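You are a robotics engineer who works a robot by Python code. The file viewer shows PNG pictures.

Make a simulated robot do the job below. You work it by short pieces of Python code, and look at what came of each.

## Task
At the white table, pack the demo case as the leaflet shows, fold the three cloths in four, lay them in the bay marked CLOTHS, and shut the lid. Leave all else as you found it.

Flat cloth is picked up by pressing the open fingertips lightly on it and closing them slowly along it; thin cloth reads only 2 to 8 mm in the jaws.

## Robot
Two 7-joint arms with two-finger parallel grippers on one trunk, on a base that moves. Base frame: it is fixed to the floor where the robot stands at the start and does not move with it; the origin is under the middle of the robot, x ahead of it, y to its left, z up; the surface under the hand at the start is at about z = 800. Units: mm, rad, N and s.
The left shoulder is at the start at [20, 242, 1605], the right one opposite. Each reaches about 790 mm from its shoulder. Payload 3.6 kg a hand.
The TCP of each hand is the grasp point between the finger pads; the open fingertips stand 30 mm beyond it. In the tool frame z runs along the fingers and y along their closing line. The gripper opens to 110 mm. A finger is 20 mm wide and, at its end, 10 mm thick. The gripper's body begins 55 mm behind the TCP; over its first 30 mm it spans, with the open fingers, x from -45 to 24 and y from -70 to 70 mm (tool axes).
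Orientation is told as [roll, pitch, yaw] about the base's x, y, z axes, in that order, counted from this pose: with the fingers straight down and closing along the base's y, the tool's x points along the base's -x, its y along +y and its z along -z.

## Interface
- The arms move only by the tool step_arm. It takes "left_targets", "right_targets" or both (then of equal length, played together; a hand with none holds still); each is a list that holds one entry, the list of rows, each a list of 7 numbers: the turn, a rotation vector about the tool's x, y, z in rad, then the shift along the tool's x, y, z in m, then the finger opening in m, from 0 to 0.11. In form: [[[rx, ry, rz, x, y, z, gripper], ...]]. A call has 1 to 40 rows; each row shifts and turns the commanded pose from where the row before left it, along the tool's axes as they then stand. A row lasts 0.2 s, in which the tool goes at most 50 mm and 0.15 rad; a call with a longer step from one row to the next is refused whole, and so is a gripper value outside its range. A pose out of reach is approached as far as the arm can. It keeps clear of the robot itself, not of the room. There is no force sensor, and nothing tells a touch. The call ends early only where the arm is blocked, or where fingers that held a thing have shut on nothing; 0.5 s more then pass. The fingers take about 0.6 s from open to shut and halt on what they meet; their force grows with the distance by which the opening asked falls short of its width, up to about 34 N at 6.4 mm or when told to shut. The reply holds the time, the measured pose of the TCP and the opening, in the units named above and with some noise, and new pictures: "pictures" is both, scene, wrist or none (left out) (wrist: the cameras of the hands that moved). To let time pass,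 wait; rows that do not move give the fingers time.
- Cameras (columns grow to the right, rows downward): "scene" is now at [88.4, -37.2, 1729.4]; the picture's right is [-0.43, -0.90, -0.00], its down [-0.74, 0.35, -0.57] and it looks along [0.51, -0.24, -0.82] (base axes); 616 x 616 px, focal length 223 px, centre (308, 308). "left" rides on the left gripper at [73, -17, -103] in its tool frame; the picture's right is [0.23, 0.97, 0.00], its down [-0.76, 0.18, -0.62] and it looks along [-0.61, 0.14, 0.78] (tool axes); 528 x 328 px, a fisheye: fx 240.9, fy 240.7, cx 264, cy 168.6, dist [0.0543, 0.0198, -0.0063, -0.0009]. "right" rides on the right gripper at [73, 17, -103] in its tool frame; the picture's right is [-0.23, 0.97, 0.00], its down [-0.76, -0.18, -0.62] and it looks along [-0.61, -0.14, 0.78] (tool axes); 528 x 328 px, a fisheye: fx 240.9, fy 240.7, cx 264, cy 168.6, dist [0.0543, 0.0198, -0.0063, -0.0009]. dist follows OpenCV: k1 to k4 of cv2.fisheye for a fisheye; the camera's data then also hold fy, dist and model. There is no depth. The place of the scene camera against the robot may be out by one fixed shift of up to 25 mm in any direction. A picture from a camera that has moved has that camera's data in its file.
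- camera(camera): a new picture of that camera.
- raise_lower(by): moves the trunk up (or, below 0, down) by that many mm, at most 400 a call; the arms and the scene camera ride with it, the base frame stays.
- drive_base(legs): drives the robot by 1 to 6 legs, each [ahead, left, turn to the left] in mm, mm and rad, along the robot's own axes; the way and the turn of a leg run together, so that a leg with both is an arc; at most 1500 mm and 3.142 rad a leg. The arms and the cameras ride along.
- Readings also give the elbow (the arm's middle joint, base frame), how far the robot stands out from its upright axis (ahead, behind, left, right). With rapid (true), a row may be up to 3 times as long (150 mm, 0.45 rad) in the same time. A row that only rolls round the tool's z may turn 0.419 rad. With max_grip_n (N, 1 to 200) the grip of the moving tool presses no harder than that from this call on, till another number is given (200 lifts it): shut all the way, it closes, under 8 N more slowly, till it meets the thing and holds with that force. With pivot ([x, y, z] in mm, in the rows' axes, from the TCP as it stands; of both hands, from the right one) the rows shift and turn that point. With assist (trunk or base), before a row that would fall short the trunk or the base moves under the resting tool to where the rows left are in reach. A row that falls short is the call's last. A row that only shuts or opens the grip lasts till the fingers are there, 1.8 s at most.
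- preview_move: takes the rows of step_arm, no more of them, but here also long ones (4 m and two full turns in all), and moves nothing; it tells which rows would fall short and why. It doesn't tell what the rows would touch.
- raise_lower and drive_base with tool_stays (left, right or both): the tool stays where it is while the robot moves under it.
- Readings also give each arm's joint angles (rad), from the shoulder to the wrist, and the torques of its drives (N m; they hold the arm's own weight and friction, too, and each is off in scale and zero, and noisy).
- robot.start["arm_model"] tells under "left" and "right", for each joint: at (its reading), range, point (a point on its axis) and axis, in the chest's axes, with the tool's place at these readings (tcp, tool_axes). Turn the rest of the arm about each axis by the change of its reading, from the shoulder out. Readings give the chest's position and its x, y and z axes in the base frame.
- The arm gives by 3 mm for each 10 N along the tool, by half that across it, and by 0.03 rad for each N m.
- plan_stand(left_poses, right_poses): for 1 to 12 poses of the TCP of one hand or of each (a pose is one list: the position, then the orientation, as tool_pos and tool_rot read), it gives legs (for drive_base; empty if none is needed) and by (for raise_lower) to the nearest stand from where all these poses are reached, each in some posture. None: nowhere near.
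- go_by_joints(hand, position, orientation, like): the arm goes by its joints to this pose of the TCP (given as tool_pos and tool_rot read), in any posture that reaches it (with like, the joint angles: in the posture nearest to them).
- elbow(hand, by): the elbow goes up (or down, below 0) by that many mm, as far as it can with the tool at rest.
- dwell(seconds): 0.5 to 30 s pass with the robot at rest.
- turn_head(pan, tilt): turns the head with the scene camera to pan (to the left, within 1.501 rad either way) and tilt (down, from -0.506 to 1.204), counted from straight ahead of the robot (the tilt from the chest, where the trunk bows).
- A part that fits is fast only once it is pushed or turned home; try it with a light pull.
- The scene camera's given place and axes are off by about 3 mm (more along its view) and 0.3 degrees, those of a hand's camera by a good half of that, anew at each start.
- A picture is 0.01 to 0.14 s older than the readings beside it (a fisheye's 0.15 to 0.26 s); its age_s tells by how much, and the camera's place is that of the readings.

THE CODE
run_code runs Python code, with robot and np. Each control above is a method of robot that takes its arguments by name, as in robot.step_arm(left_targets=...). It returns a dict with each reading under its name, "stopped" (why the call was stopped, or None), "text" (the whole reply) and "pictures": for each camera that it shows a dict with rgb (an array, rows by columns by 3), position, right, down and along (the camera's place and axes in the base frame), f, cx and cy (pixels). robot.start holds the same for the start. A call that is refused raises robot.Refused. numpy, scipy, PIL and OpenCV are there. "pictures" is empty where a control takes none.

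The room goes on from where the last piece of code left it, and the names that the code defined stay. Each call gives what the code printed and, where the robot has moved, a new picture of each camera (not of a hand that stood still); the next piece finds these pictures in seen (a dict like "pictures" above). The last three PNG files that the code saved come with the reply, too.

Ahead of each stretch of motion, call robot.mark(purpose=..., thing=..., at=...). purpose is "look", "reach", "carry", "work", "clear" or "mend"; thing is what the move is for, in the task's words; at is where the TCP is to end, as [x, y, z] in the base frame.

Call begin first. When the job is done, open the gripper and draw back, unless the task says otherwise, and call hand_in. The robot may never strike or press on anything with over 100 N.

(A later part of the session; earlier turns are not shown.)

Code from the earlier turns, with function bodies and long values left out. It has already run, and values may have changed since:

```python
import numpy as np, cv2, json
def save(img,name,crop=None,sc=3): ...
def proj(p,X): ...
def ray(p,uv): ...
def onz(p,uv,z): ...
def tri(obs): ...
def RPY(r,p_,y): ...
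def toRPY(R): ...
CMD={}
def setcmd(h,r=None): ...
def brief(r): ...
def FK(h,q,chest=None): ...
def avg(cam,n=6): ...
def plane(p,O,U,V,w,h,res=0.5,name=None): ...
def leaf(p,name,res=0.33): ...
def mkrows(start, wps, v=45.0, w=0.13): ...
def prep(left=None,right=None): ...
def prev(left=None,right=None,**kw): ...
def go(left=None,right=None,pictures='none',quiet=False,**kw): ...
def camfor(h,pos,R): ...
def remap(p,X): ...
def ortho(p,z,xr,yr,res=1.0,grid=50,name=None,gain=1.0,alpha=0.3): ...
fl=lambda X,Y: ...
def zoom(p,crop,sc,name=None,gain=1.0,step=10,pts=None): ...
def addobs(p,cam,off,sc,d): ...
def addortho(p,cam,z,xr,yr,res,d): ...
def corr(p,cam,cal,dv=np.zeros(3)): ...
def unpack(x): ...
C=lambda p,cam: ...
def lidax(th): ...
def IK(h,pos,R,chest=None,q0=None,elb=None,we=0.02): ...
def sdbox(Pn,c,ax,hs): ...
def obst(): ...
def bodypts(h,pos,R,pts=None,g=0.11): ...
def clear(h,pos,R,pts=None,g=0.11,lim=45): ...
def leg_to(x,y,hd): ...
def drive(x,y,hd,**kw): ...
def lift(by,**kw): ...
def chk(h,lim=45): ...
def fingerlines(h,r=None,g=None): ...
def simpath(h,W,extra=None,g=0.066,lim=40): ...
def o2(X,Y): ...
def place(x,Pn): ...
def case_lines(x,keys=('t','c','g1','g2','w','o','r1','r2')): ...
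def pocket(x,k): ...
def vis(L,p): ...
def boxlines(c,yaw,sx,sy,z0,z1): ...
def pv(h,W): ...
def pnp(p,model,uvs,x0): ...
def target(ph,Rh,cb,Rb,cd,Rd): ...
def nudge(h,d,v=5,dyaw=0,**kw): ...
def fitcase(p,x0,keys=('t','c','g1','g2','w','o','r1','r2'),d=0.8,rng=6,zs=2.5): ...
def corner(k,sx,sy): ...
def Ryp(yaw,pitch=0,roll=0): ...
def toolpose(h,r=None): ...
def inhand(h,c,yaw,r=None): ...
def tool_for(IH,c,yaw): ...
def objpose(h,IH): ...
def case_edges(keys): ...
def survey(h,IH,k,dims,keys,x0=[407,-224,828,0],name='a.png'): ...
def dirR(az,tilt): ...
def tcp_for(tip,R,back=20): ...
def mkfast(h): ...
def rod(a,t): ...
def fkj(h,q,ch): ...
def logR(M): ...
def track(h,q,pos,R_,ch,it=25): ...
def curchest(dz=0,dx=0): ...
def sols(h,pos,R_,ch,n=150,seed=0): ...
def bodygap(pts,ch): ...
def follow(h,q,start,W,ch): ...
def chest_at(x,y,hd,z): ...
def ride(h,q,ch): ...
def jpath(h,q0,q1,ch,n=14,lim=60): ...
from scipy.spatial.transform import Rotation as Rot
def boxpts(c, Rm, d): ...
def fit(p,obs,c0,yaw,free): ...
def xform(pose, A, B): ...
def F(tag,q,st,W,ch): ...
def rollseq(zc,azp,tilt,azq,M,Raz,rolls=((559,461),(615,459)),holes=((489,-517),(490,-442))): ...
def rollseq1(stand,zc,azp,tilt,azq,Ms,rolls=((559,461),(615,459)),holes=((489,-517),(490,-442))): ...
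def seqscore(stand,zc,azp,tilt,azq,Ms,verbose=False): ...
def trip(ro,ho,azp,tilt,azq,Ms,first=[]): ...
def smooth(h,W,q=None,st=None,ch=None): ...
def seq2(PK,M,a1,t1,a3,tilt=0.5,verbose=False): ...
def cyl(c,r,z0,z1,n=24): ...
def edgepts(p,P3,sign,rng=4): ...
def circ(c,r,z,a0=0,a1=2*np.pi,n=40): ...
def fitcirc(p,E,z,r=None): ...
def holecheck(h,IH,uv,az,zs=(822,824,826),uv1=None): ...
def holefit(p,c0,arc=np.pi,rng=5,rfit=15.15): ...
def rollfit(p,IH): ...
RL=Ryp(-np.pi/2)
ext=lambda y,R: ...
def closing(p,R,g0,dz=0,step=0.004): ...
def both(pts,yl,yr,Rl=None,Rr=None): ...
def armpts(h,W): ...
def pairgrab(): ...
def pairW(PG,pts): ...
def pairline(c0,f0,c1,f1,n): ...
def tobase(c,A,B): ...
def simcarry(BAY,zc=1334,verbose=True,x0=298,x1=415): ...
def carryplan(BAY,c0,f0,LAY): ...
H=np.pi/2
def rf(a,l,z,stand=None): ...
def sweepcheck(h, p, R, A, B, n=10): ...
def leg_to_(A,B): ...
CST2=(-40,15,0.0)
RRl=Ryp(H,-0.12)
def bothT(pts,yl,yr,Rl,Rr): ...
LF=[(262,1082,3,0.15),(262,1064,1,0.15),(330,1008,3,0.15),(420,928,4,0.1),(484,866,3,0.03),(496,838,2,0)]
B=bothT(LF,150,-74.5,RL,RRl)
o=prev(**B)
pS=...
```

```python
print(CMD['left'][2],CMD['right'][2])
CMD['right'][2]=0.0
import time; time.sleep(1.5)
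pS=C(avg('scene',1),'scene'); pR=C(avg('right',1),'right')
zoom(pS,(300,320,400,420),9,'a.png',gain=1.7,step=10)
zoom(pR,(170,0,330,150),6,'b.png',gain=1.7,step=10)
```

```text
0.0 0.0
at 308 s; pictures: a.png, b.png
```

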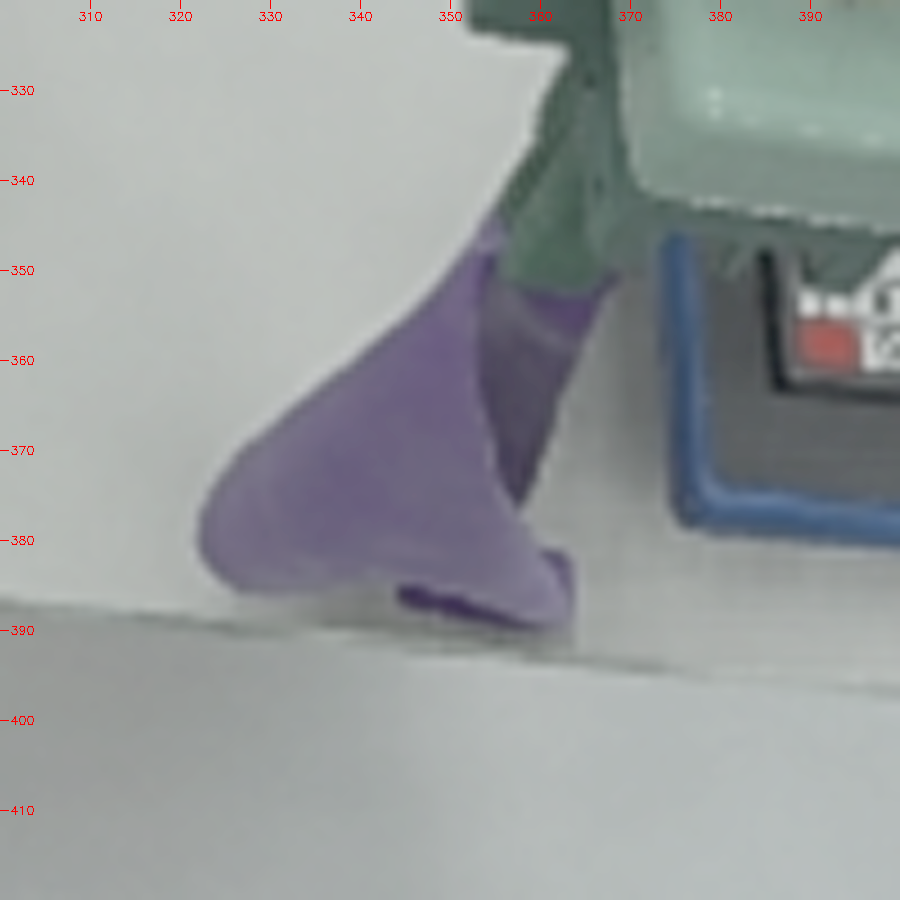

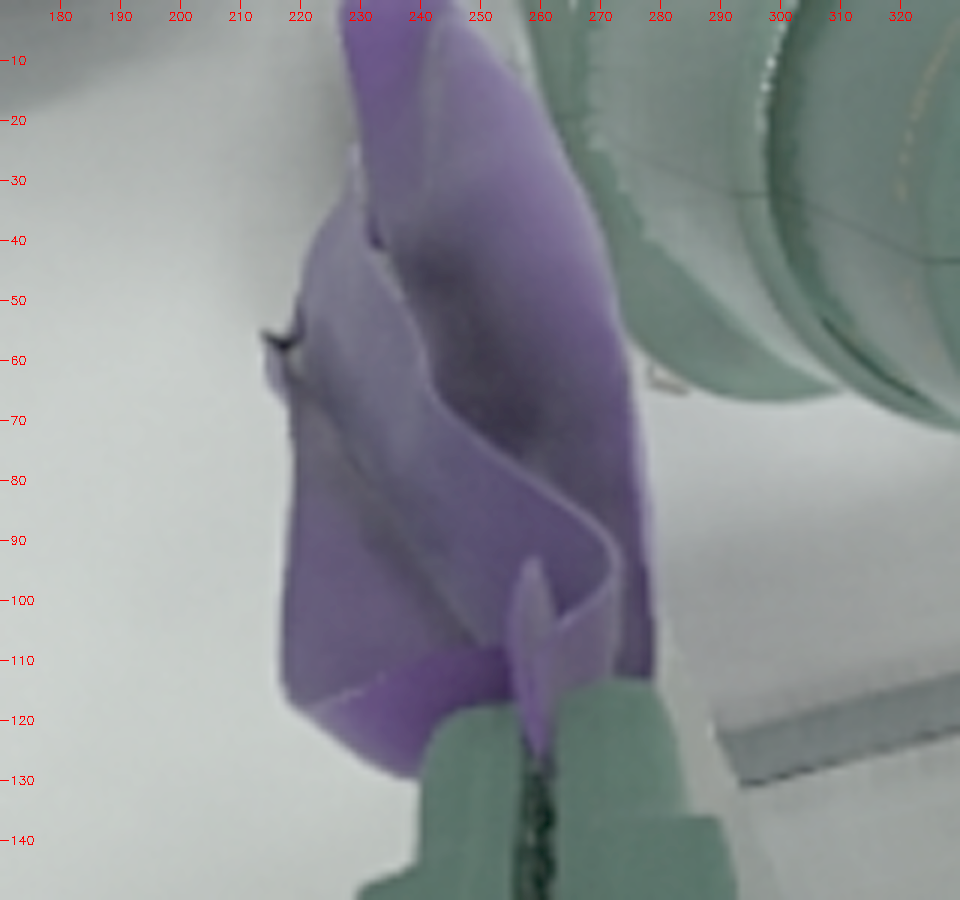

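```python
tp_,tR_=toolpose('right'); g_=tp_+tR_[:,2]*27; print(g_)
def onsphere(p,uv,c,r):
    d_=ray(p,uv); d_=d_/np.linalg.norm(d_); o=p['position']-c; b=o@d_; t=-b+np.sqrt(b*b-(o@o-r*r)); return p['position']+t*d_
for u in ((214,55),(229,25),(232,40)): print(u,onsphere(pR,u,g_,230).round())
for u in ((322,379),(344,386),(363,389),(362,381)): print(u,onsphere(pS,u,g_,240).round(),onz(pS,u,801).round())
pL=C(avg('left',1),'left')
zoom(pL,(200,100,320,220),6,'a.png',gain=1.7,step=10)
```

```text
[ 259.37684966  -71.94772087 1057.25643521]
(214, 55) [298. -65. 831.]
(229, 25) [ 265. -100.  829.]
(232, 40) [267. -78. 827.]
(322, 379) [253.  -6. 826.] [260.  -7. 801.]
(344, 386) [241. -70. 818.] [245. -72. 801.]
(363, 389) [ 236. -121.  824.] [ 242. -126.  801.]
(362, 381) [ 258. -120.  822.] [ 264. -124.  801.]
at 309 s; pictures: a.png
```

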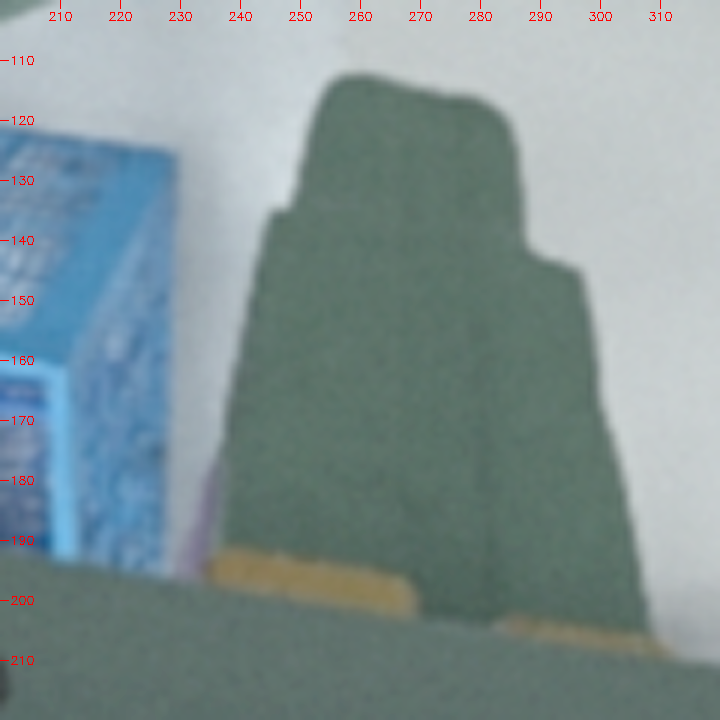

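```python
robot.mark(purpose='mend',thing='purple cloth',at=[382,-92,905])
RP=Ryp(np.pi-0.001)
WR=[dict(p=[290,-40,1140],R=Ryp(1.85),g=0.0,n=3),dict(p=[360,120,1175],R=Ryp(2.75),n=7),dict(p=[370,155,1175],R=RP,n=4)]
WL=[dict(p=[300,240,1075],R=RL,g=0.030,n=3),dict(p=[360,380,1010],R=RL,n=7),dict(n=4)]
WR2=[dict(p=[375,60,1080],R=RP,n=4),dict(p=[380,-40,978],R=RP,n=5),dict(p=[382,-92,905],R=RP,n=4)]
prev(left=WL+[dict(n=13)],right=WR+WR2); print(smooth('right',WR+WR2),smooth('left',WL))
print(clear('right',np.array([382,-92,905.]),RP,g=0.01,lim=60))
```

```text
27 rows: every row is in reach
(np.float64(0.15), np.float64(0.07), 0.0, np.float64(9.3), array([ 0.58,  0.26, -0.84,  1.53,  1.28, -2.12, -1.62]), 17) (np.float64(0.12), np.float64(0.24), 0.0, np.float64(3.2), array([ 0.98,  1.19, -1.23,  1.87,  1.78, -1.68, -0.38]), 128)
[]
at 309 s; pictures: scene
```

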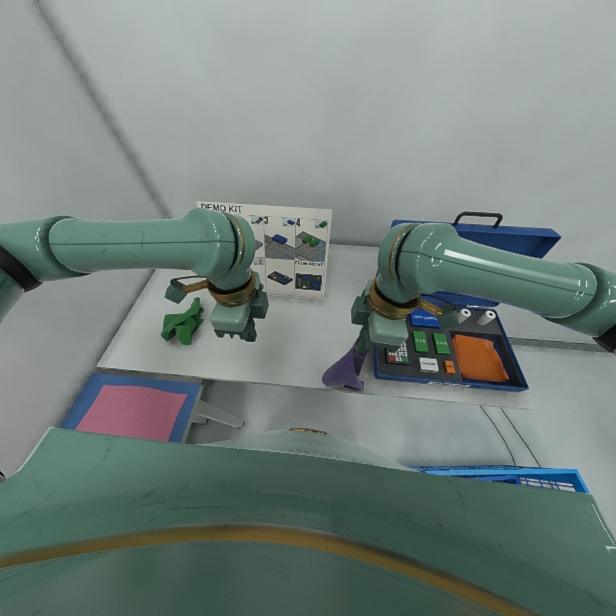

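```python
go(left=WL,right=WR)
time.sleep(1.0)
pS=C(avg('scene',1),'scene'); pR=C(avg('right',1),'right'); pL=C(avg('left',1),'left')
zoom(pS,(220,280,340,400),8,'a.png',gain=1.7,step=10)
zoom(pR,(170,0,330,150),6,'b.png',gain=1.7,step=10)
zoom(pL,(180,80,360,220),6,'c.png',gain=1.7,step=10)
```

```text
left [ 360.4  379.8 1009.9] [-0.002  0.    -1.574] err [ 0.4 -0.2 -0.1] [ 0.     0.002 -0.003] op 29.9 q [ 1.    1.19 -1.25  1.87  1.78 -1.67 -0.39] el [ 124.  536. 1260.]
right [ 370.   154.6 1175.3] [-0.005  0.004  3.138] err [ 0.  -0.4  0.3] [ 0.005 -0.004 -0.003] op 2.1 q [ 1.45 -0.28 -1.24  1.17  2.13 -2.33 -0.9 ] el [ 287. -115. 1295.]
at 314 s; pictures: scene, right, left, a.png, b.png, c.png
```

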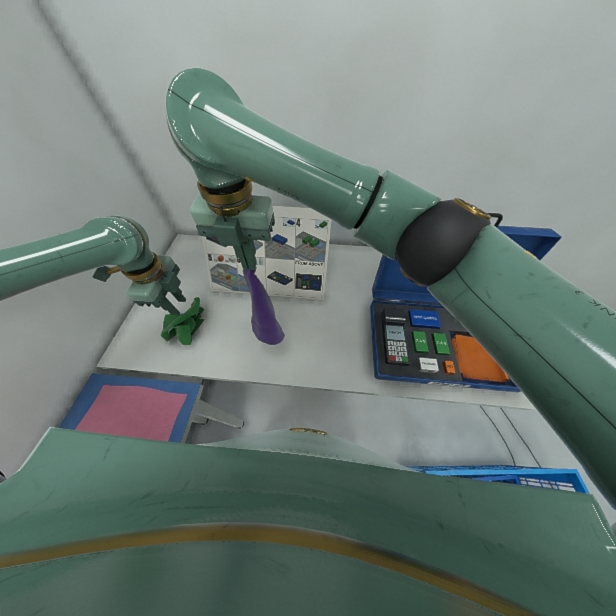

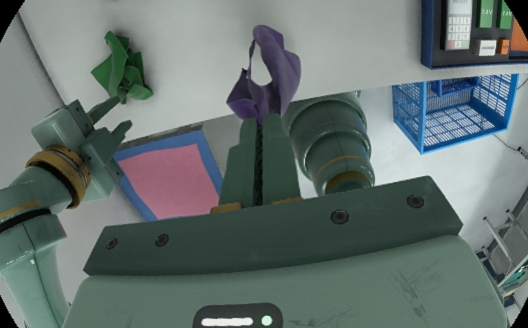

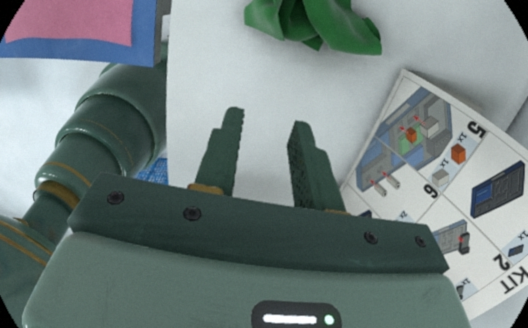

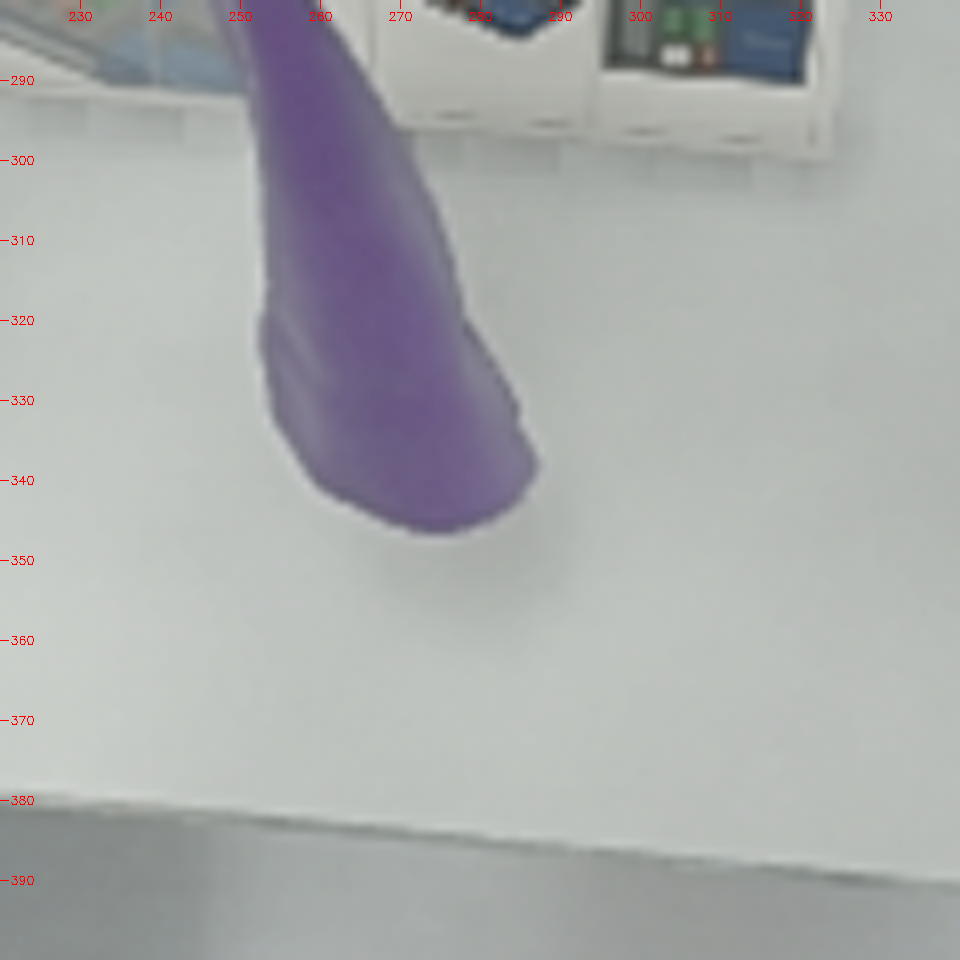

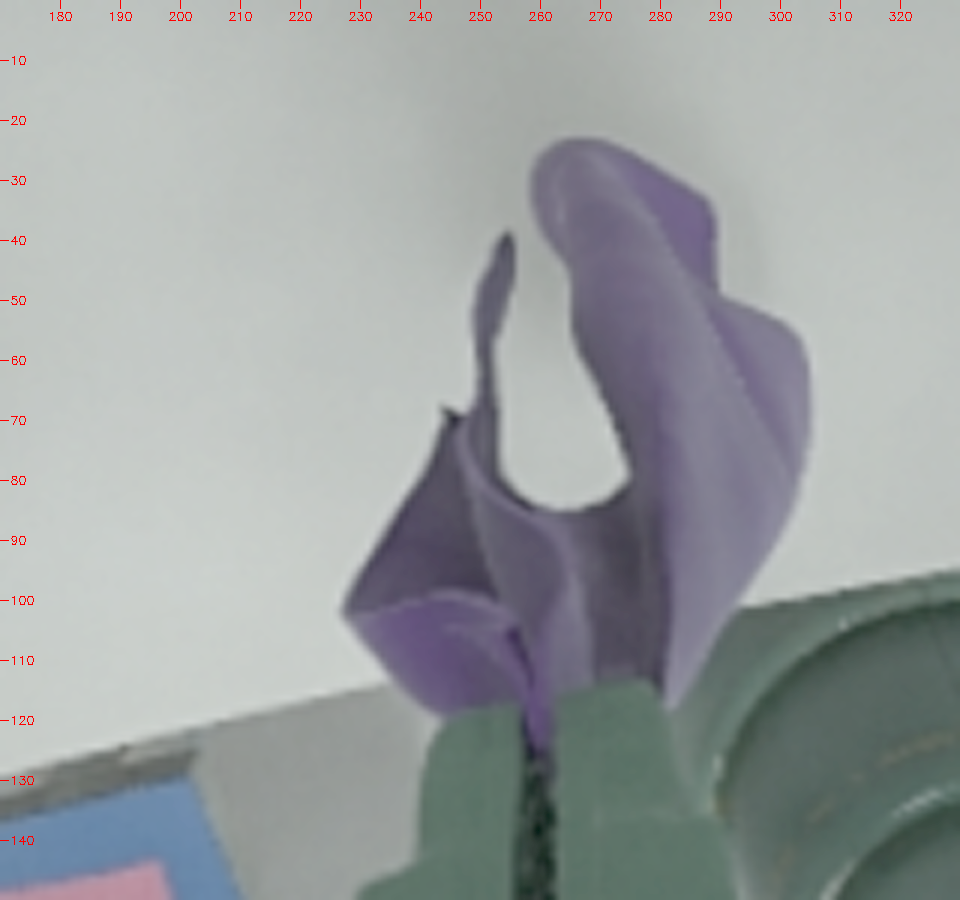

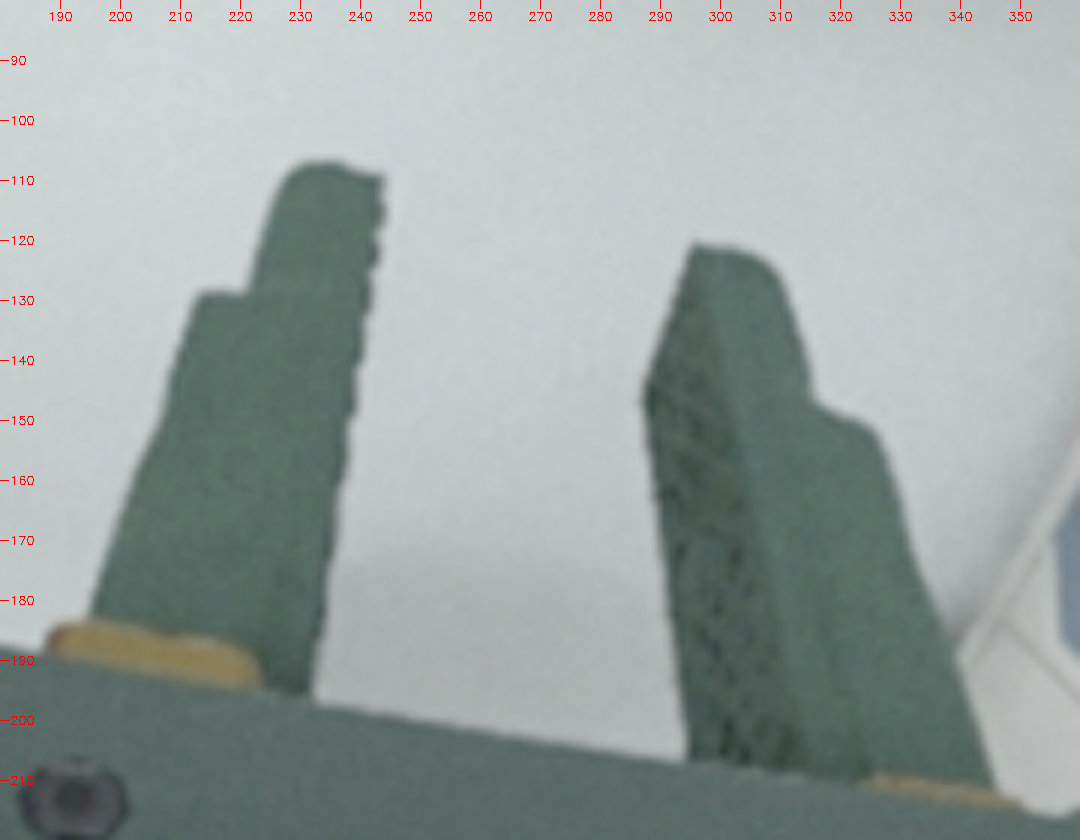

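```python
WL2=[dict(n=4),dict(p=[375,290,980],R=RL,n=5),dict(p=[380,215,930],R=RL,n=4)]
go(left=WL2,right=WR2)
pS=C(avg('scene',2),'scene'); pL=C(avg('left',2),'left')
ortho(pS,803,(280,500),(-140,240),res=0.35,grid=20,name='a.png',gain=1.6)
zoom(pL,(150,40,400,210),5,'b.png',gain=1.7,step=10)
```

```text
left [380.5 214.4 929.2] [-0.002  0.004 -1.574] err [ 0.5 -0.6 -0.8] [ 0.004  0.002 -0.003] op 29.9 q [ 0.96  0.71 -1.38  1.71  1.56 -1.68 -0.06] el [ 208.  437. 1183.]
right [382.1 -92.  904.1] [-0.004  0.002  3.142] err [ 0.1  0.  -0.9] [ 0.004 -0.002  0.001] op 2.1 q [ 0.78  0.39 -1.17  1.53  1.41 -1.88 -1.56] el [ 204. -320. 1120.]
at 319 s; pictures: scene, right, left, a.png, b.png
```

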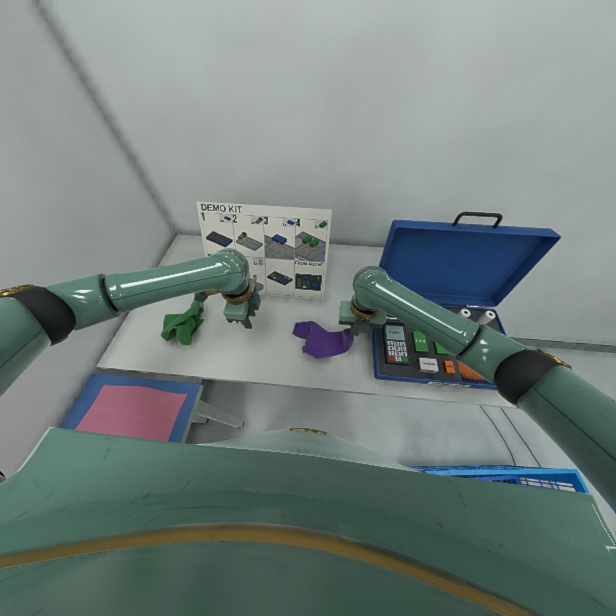

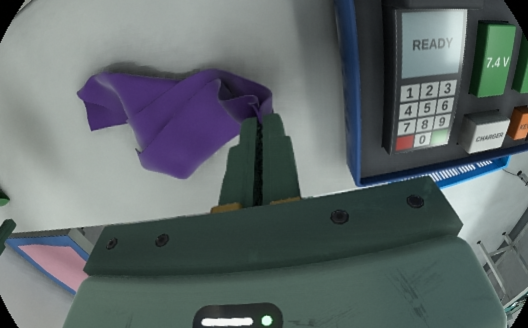

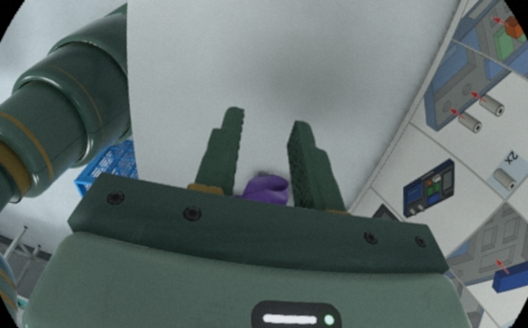

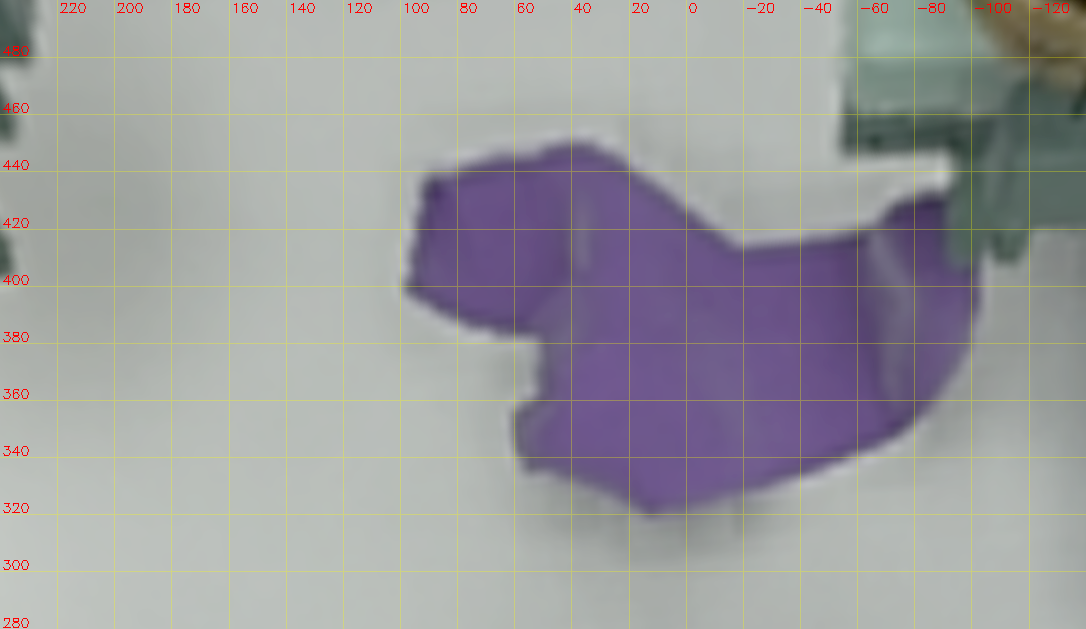

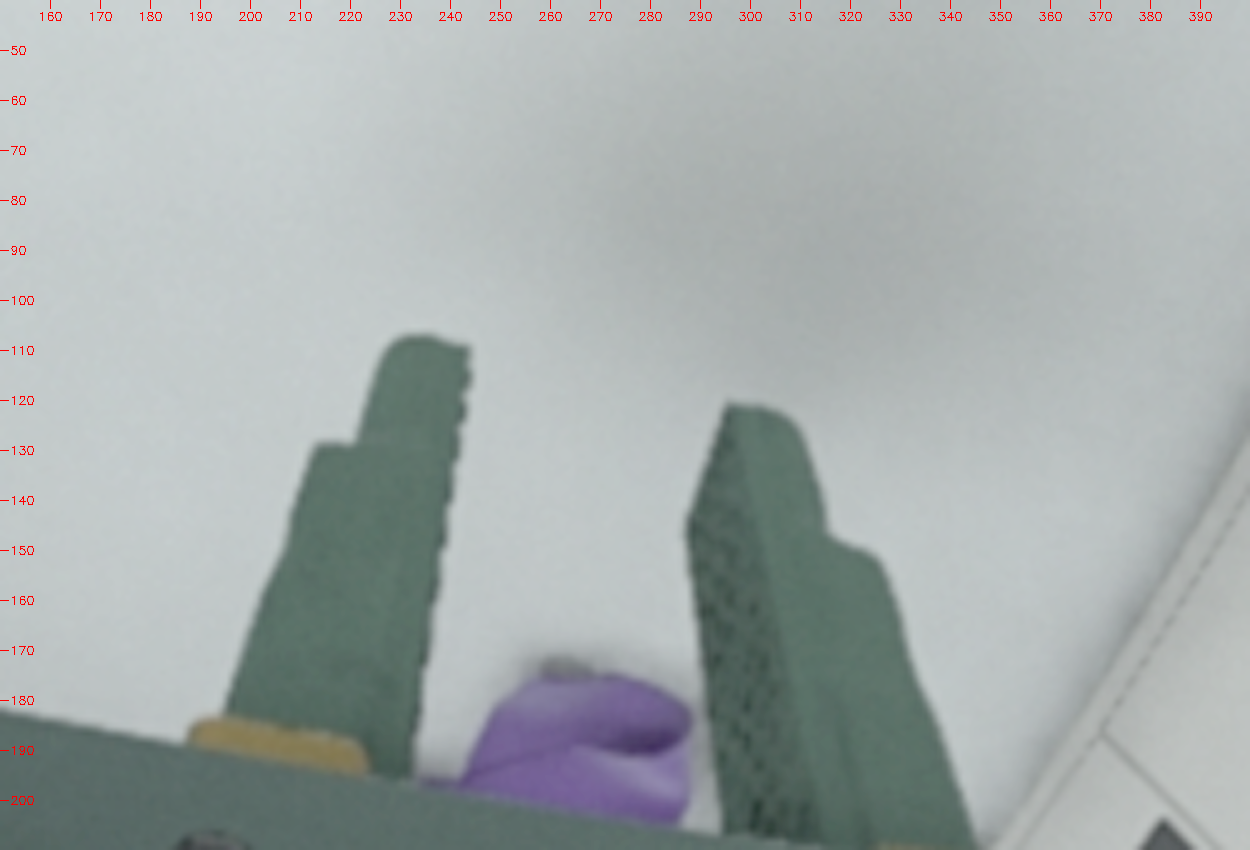

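```python
pR=C(avg('right',5),'right')
def enh(p,crop,sc,name,ch=None,lo=None,hi=None,step=10):
    im=p['rgb'].astype(float); x0,y0,x1,y1=crop
    sub=im[y0:y1,x0:x1]; g=sub.mean(2)
    sat=sub.max(2)-sub.min(2); m=sat>25
    lo_=np.percentile(g[m],1)-8 if lo is None else lo; hi_=np.percentile(g[m],99.5)+8 if hi is None else hi
    q=dict(p); gg=np.clip((im.mean(2)-lo_)/(hi_-lo_),0,1)*255; q['rgb']=np.repeat(gg[:,:,None],3,2).astype(np.uint8)
    zoom(q,crop,sc,name,gain=1.0,step=step)
zoom(pR,(65,50,285,190),6,'a.png',gain=1.8,step=10)
enh(pR,(65,50,285,190),6,'b.png')
pS=C(avg('scene',6),'scene')
enh(pS,(285,310,365,365),14,'c.png',step=5)
```

```text
at 319 s; pictures: a.png, b.png, c.png
```

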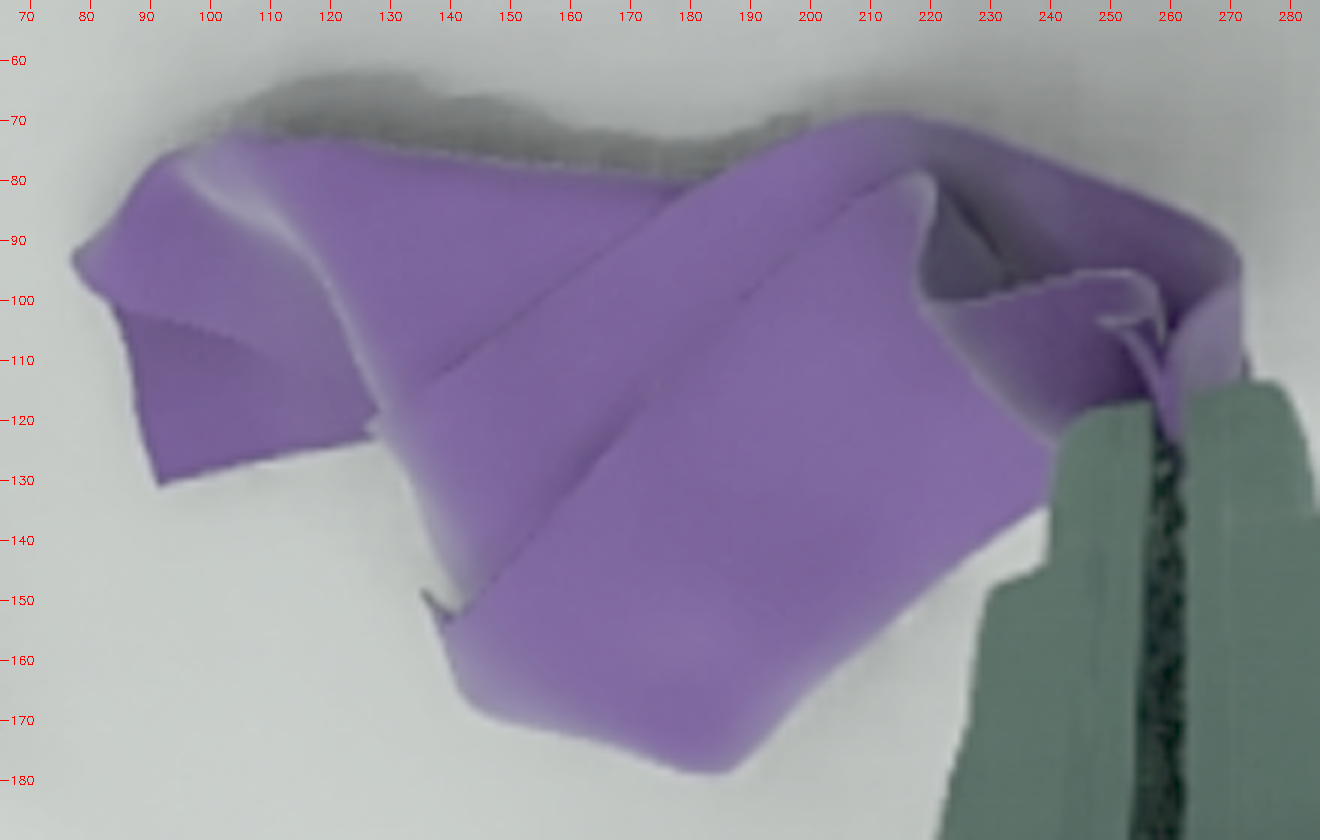

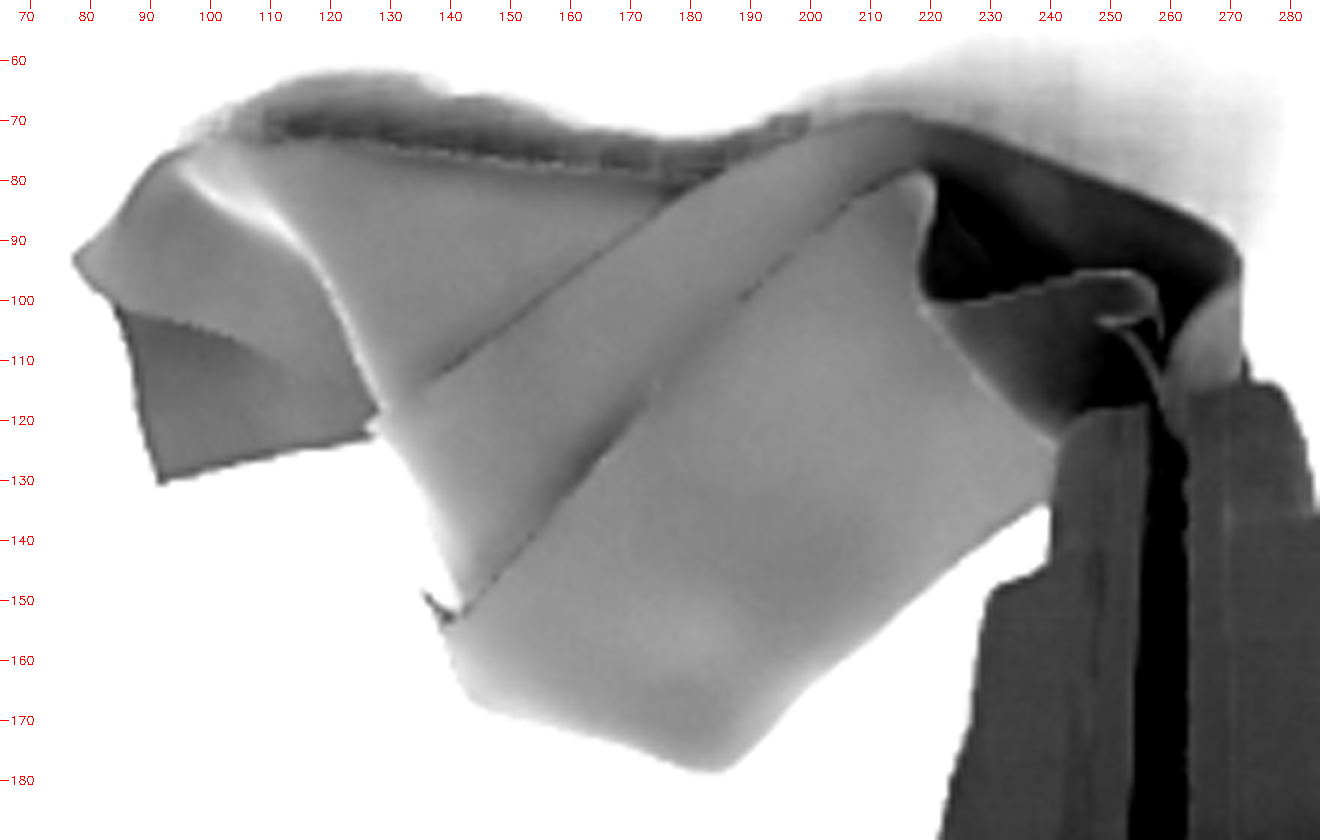

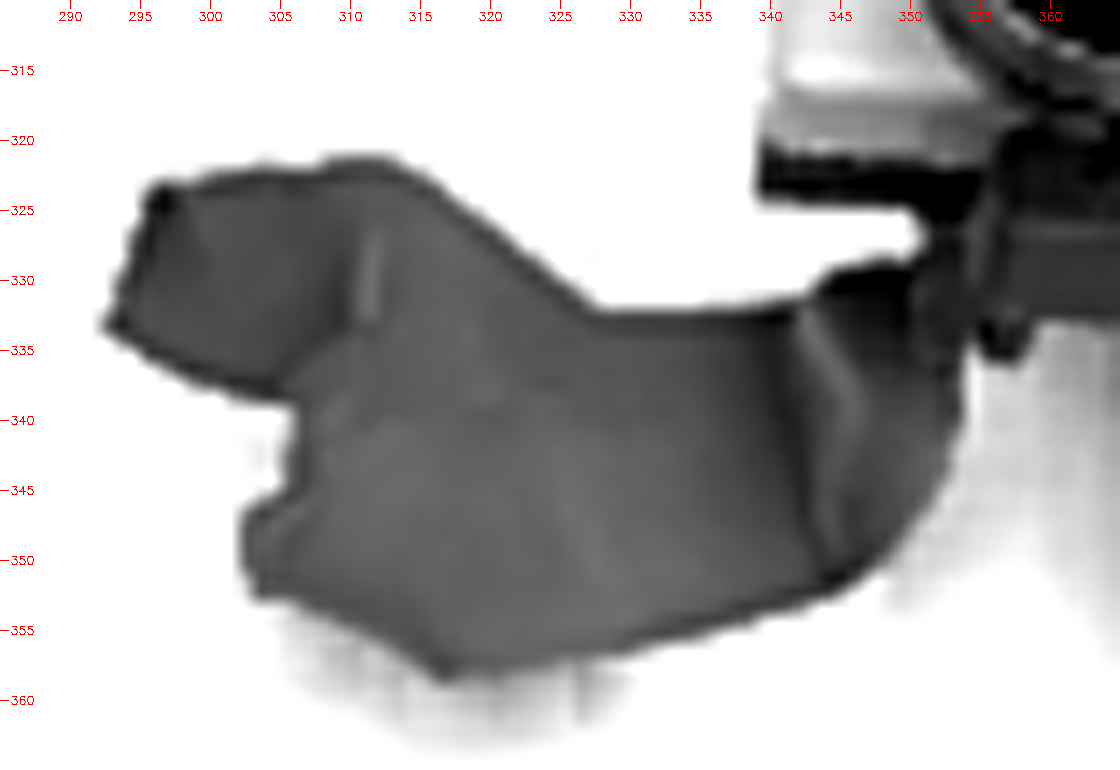

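```python
print(tri([(pR,(137,150)),(pS,(303,346.5))]),tri([(pR,(144,167)),(pS,(303,352))]),tri([(pR,(185,179)),(pS,(317,358))]),tri([(pR,(91.5,130.5)),(pS,(292.5,333))]))
robot.mark(purpose='reach',thing='purple cloth',at=[350,35,835])
WL=[dict(p=[345,62,900],R=Ryp(-1.25),g=0.022,v=40)]
prev(left=WL)
go(left=WL)
pL=C(avg('left',5),'left')
zoom(pL,(170,50,390,210),6,'a.png',gain=1.8,step=10)
enh(pL,(170,50,390,210),6,'b.png')
```

```text
(array([354.7,  57.9, 804.4]), [np.float64(0.6), np.float64(0.6)]) (array([334.6,  56.3, 810.3]), [np.float64(0.1), np.float64(0.1)]) (array([315.1,  10.8, 819.5]), [np.float64(1.1), np.float64(1.1)]) (array([395.3,  96.1, 810.4]), [np.float64(1.3), np.float64(1.3)])
4 rows: every row is in reach
left [345.1  60.9 900.2] [ 0.     0.005 -1.248] err [ 0.1 -1.1  0.2] [0.005 0.002 0.002] op 22.1 q [ 0.93  0.31 -1.48  1.57  1.46 -1.75  0.56] el [ 239.  324. 1144.]
at 320 s; pictures: scene, left, a.png, b.png
```

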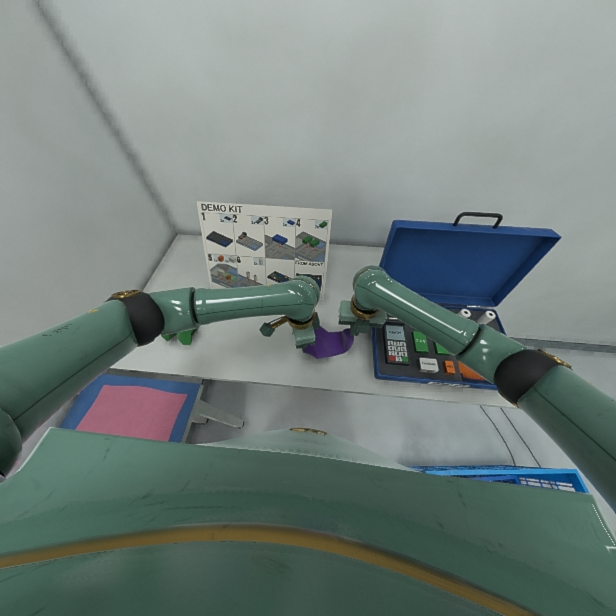

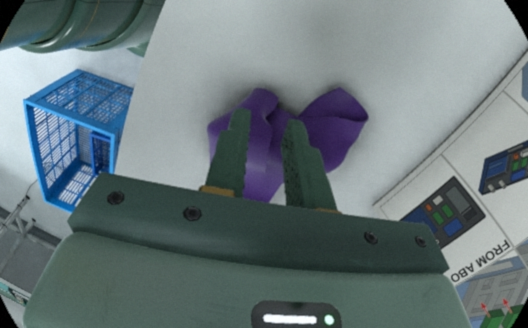

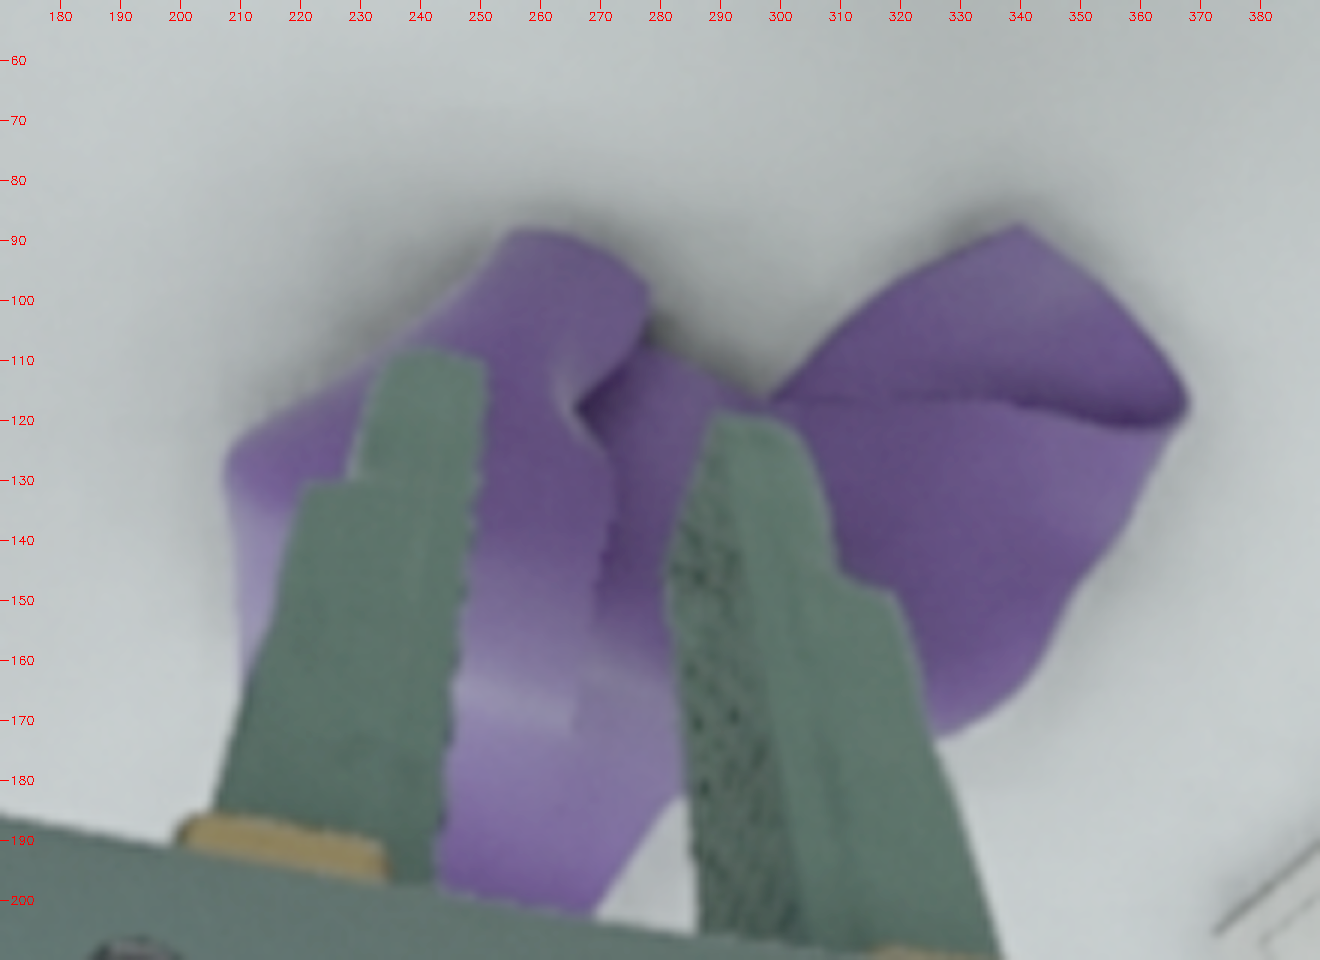

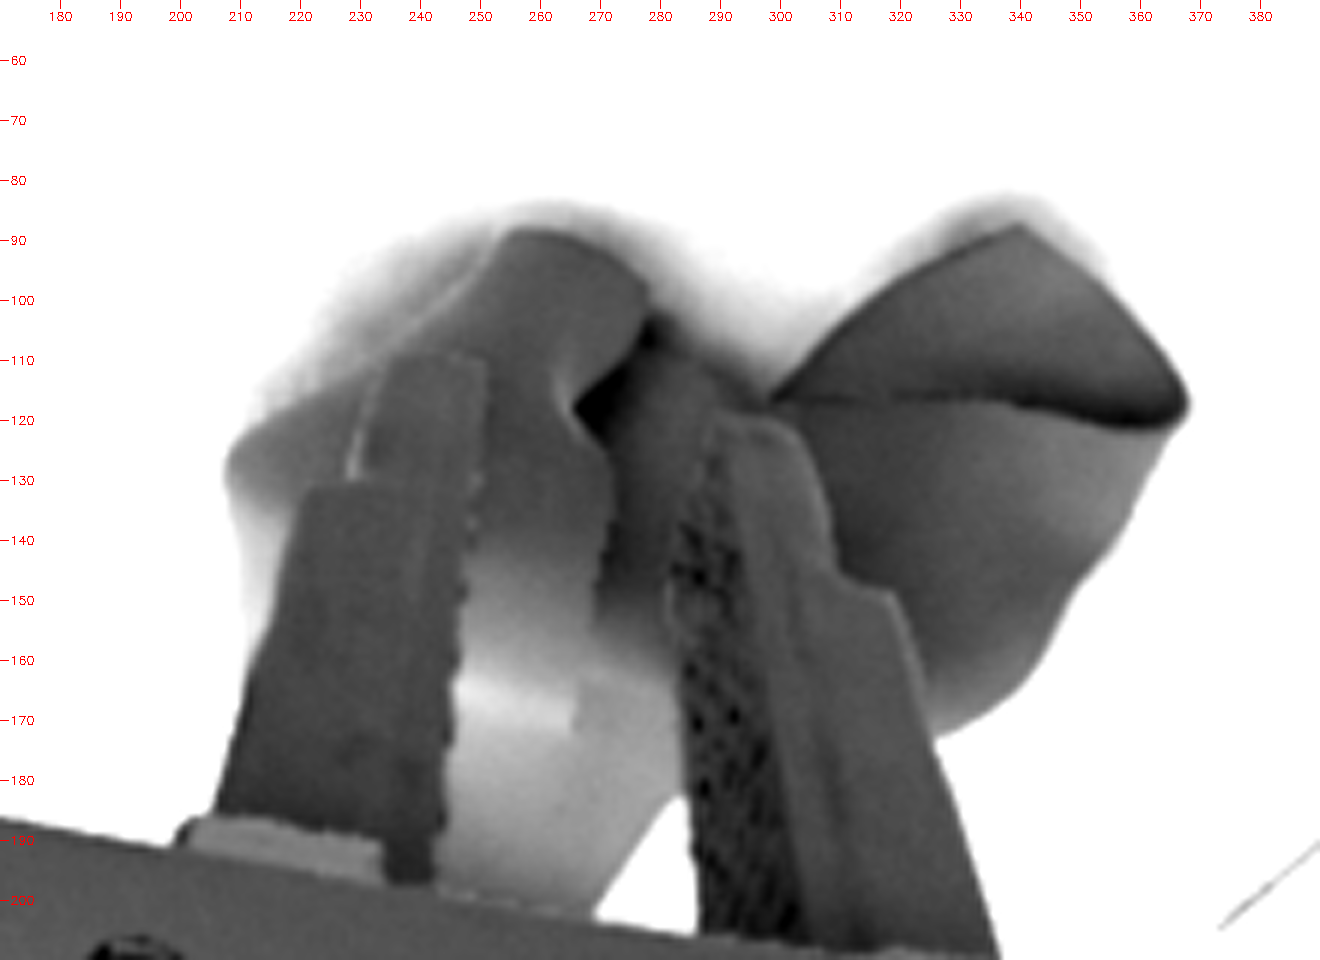

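```python
print(tri([(pL,(255,88.5)),(pR,(144,167))]),tri([(pL,(278.5,101)),(pR,(136,148.5))]),tri([(pL,(208,128)),(pR,(185,179))]),tri([(pL,(266,118)),(pR,(162,130))]))
ortho(pL,812,(300,410),(-50,80),res=0.16,grid=10,name='a.png',gain=1.9)
ortho(pR,812,(300,410),(-50,80),res=0.16,grid=10,name='b.png',gain=1.9)
```

```text
(array([333. ,  60.1, 806.4]), [np.float64(0.8), np.float64(0.8)]) (array([356.7,  59.5, 802.8]), [np.float64(1.3), np.float64(1.3)]) (array([313.8,  11.1, 817.7]), [np.float64(0.6), np.float64(0.6)]) (array([361.3,  30.6, 782.5]), [np.float64(1.5), np.float64(1.5)])
at 320 s; pictures: a.png, b.png
```

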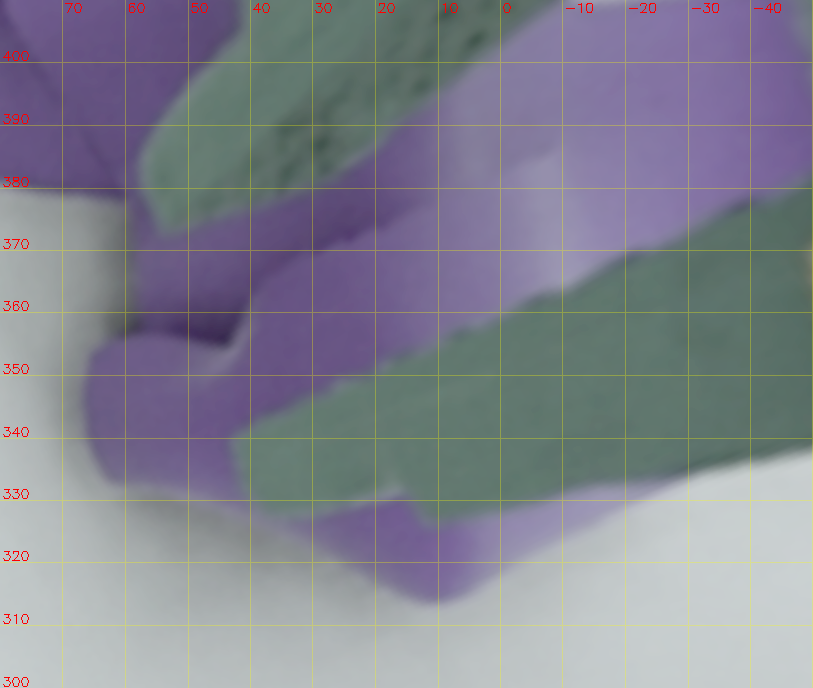

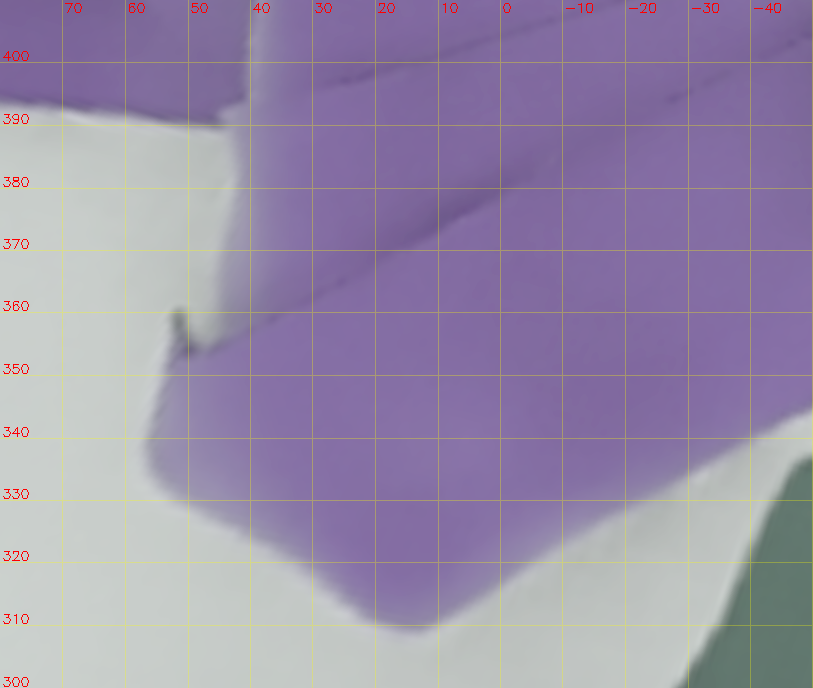

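```python
RA_=Ryp(-1.15)
go(left=[dict(p=[342,26,858],R=RA_,n=3),dict(p=[342,26,832],R=RA_,n=5)])
pL=C(avg('left',3),'left')
zoom(pL,(190,60,350,190),7,'a.png',gain=1.9,step=10)
```

```text
left [342.6  25.2 833.6] [-0.002  0.003 -1.15 ] err [ 0.6 -0.8  1.6] [0.002 0.003 0.   ] op 22.1 q [ 0.83  0.14 -1.49  1.27  1.3  -1.57  0.51] el [ 224.  272. 1116.]
at 323 s; pictures: scene, left, a.png
```

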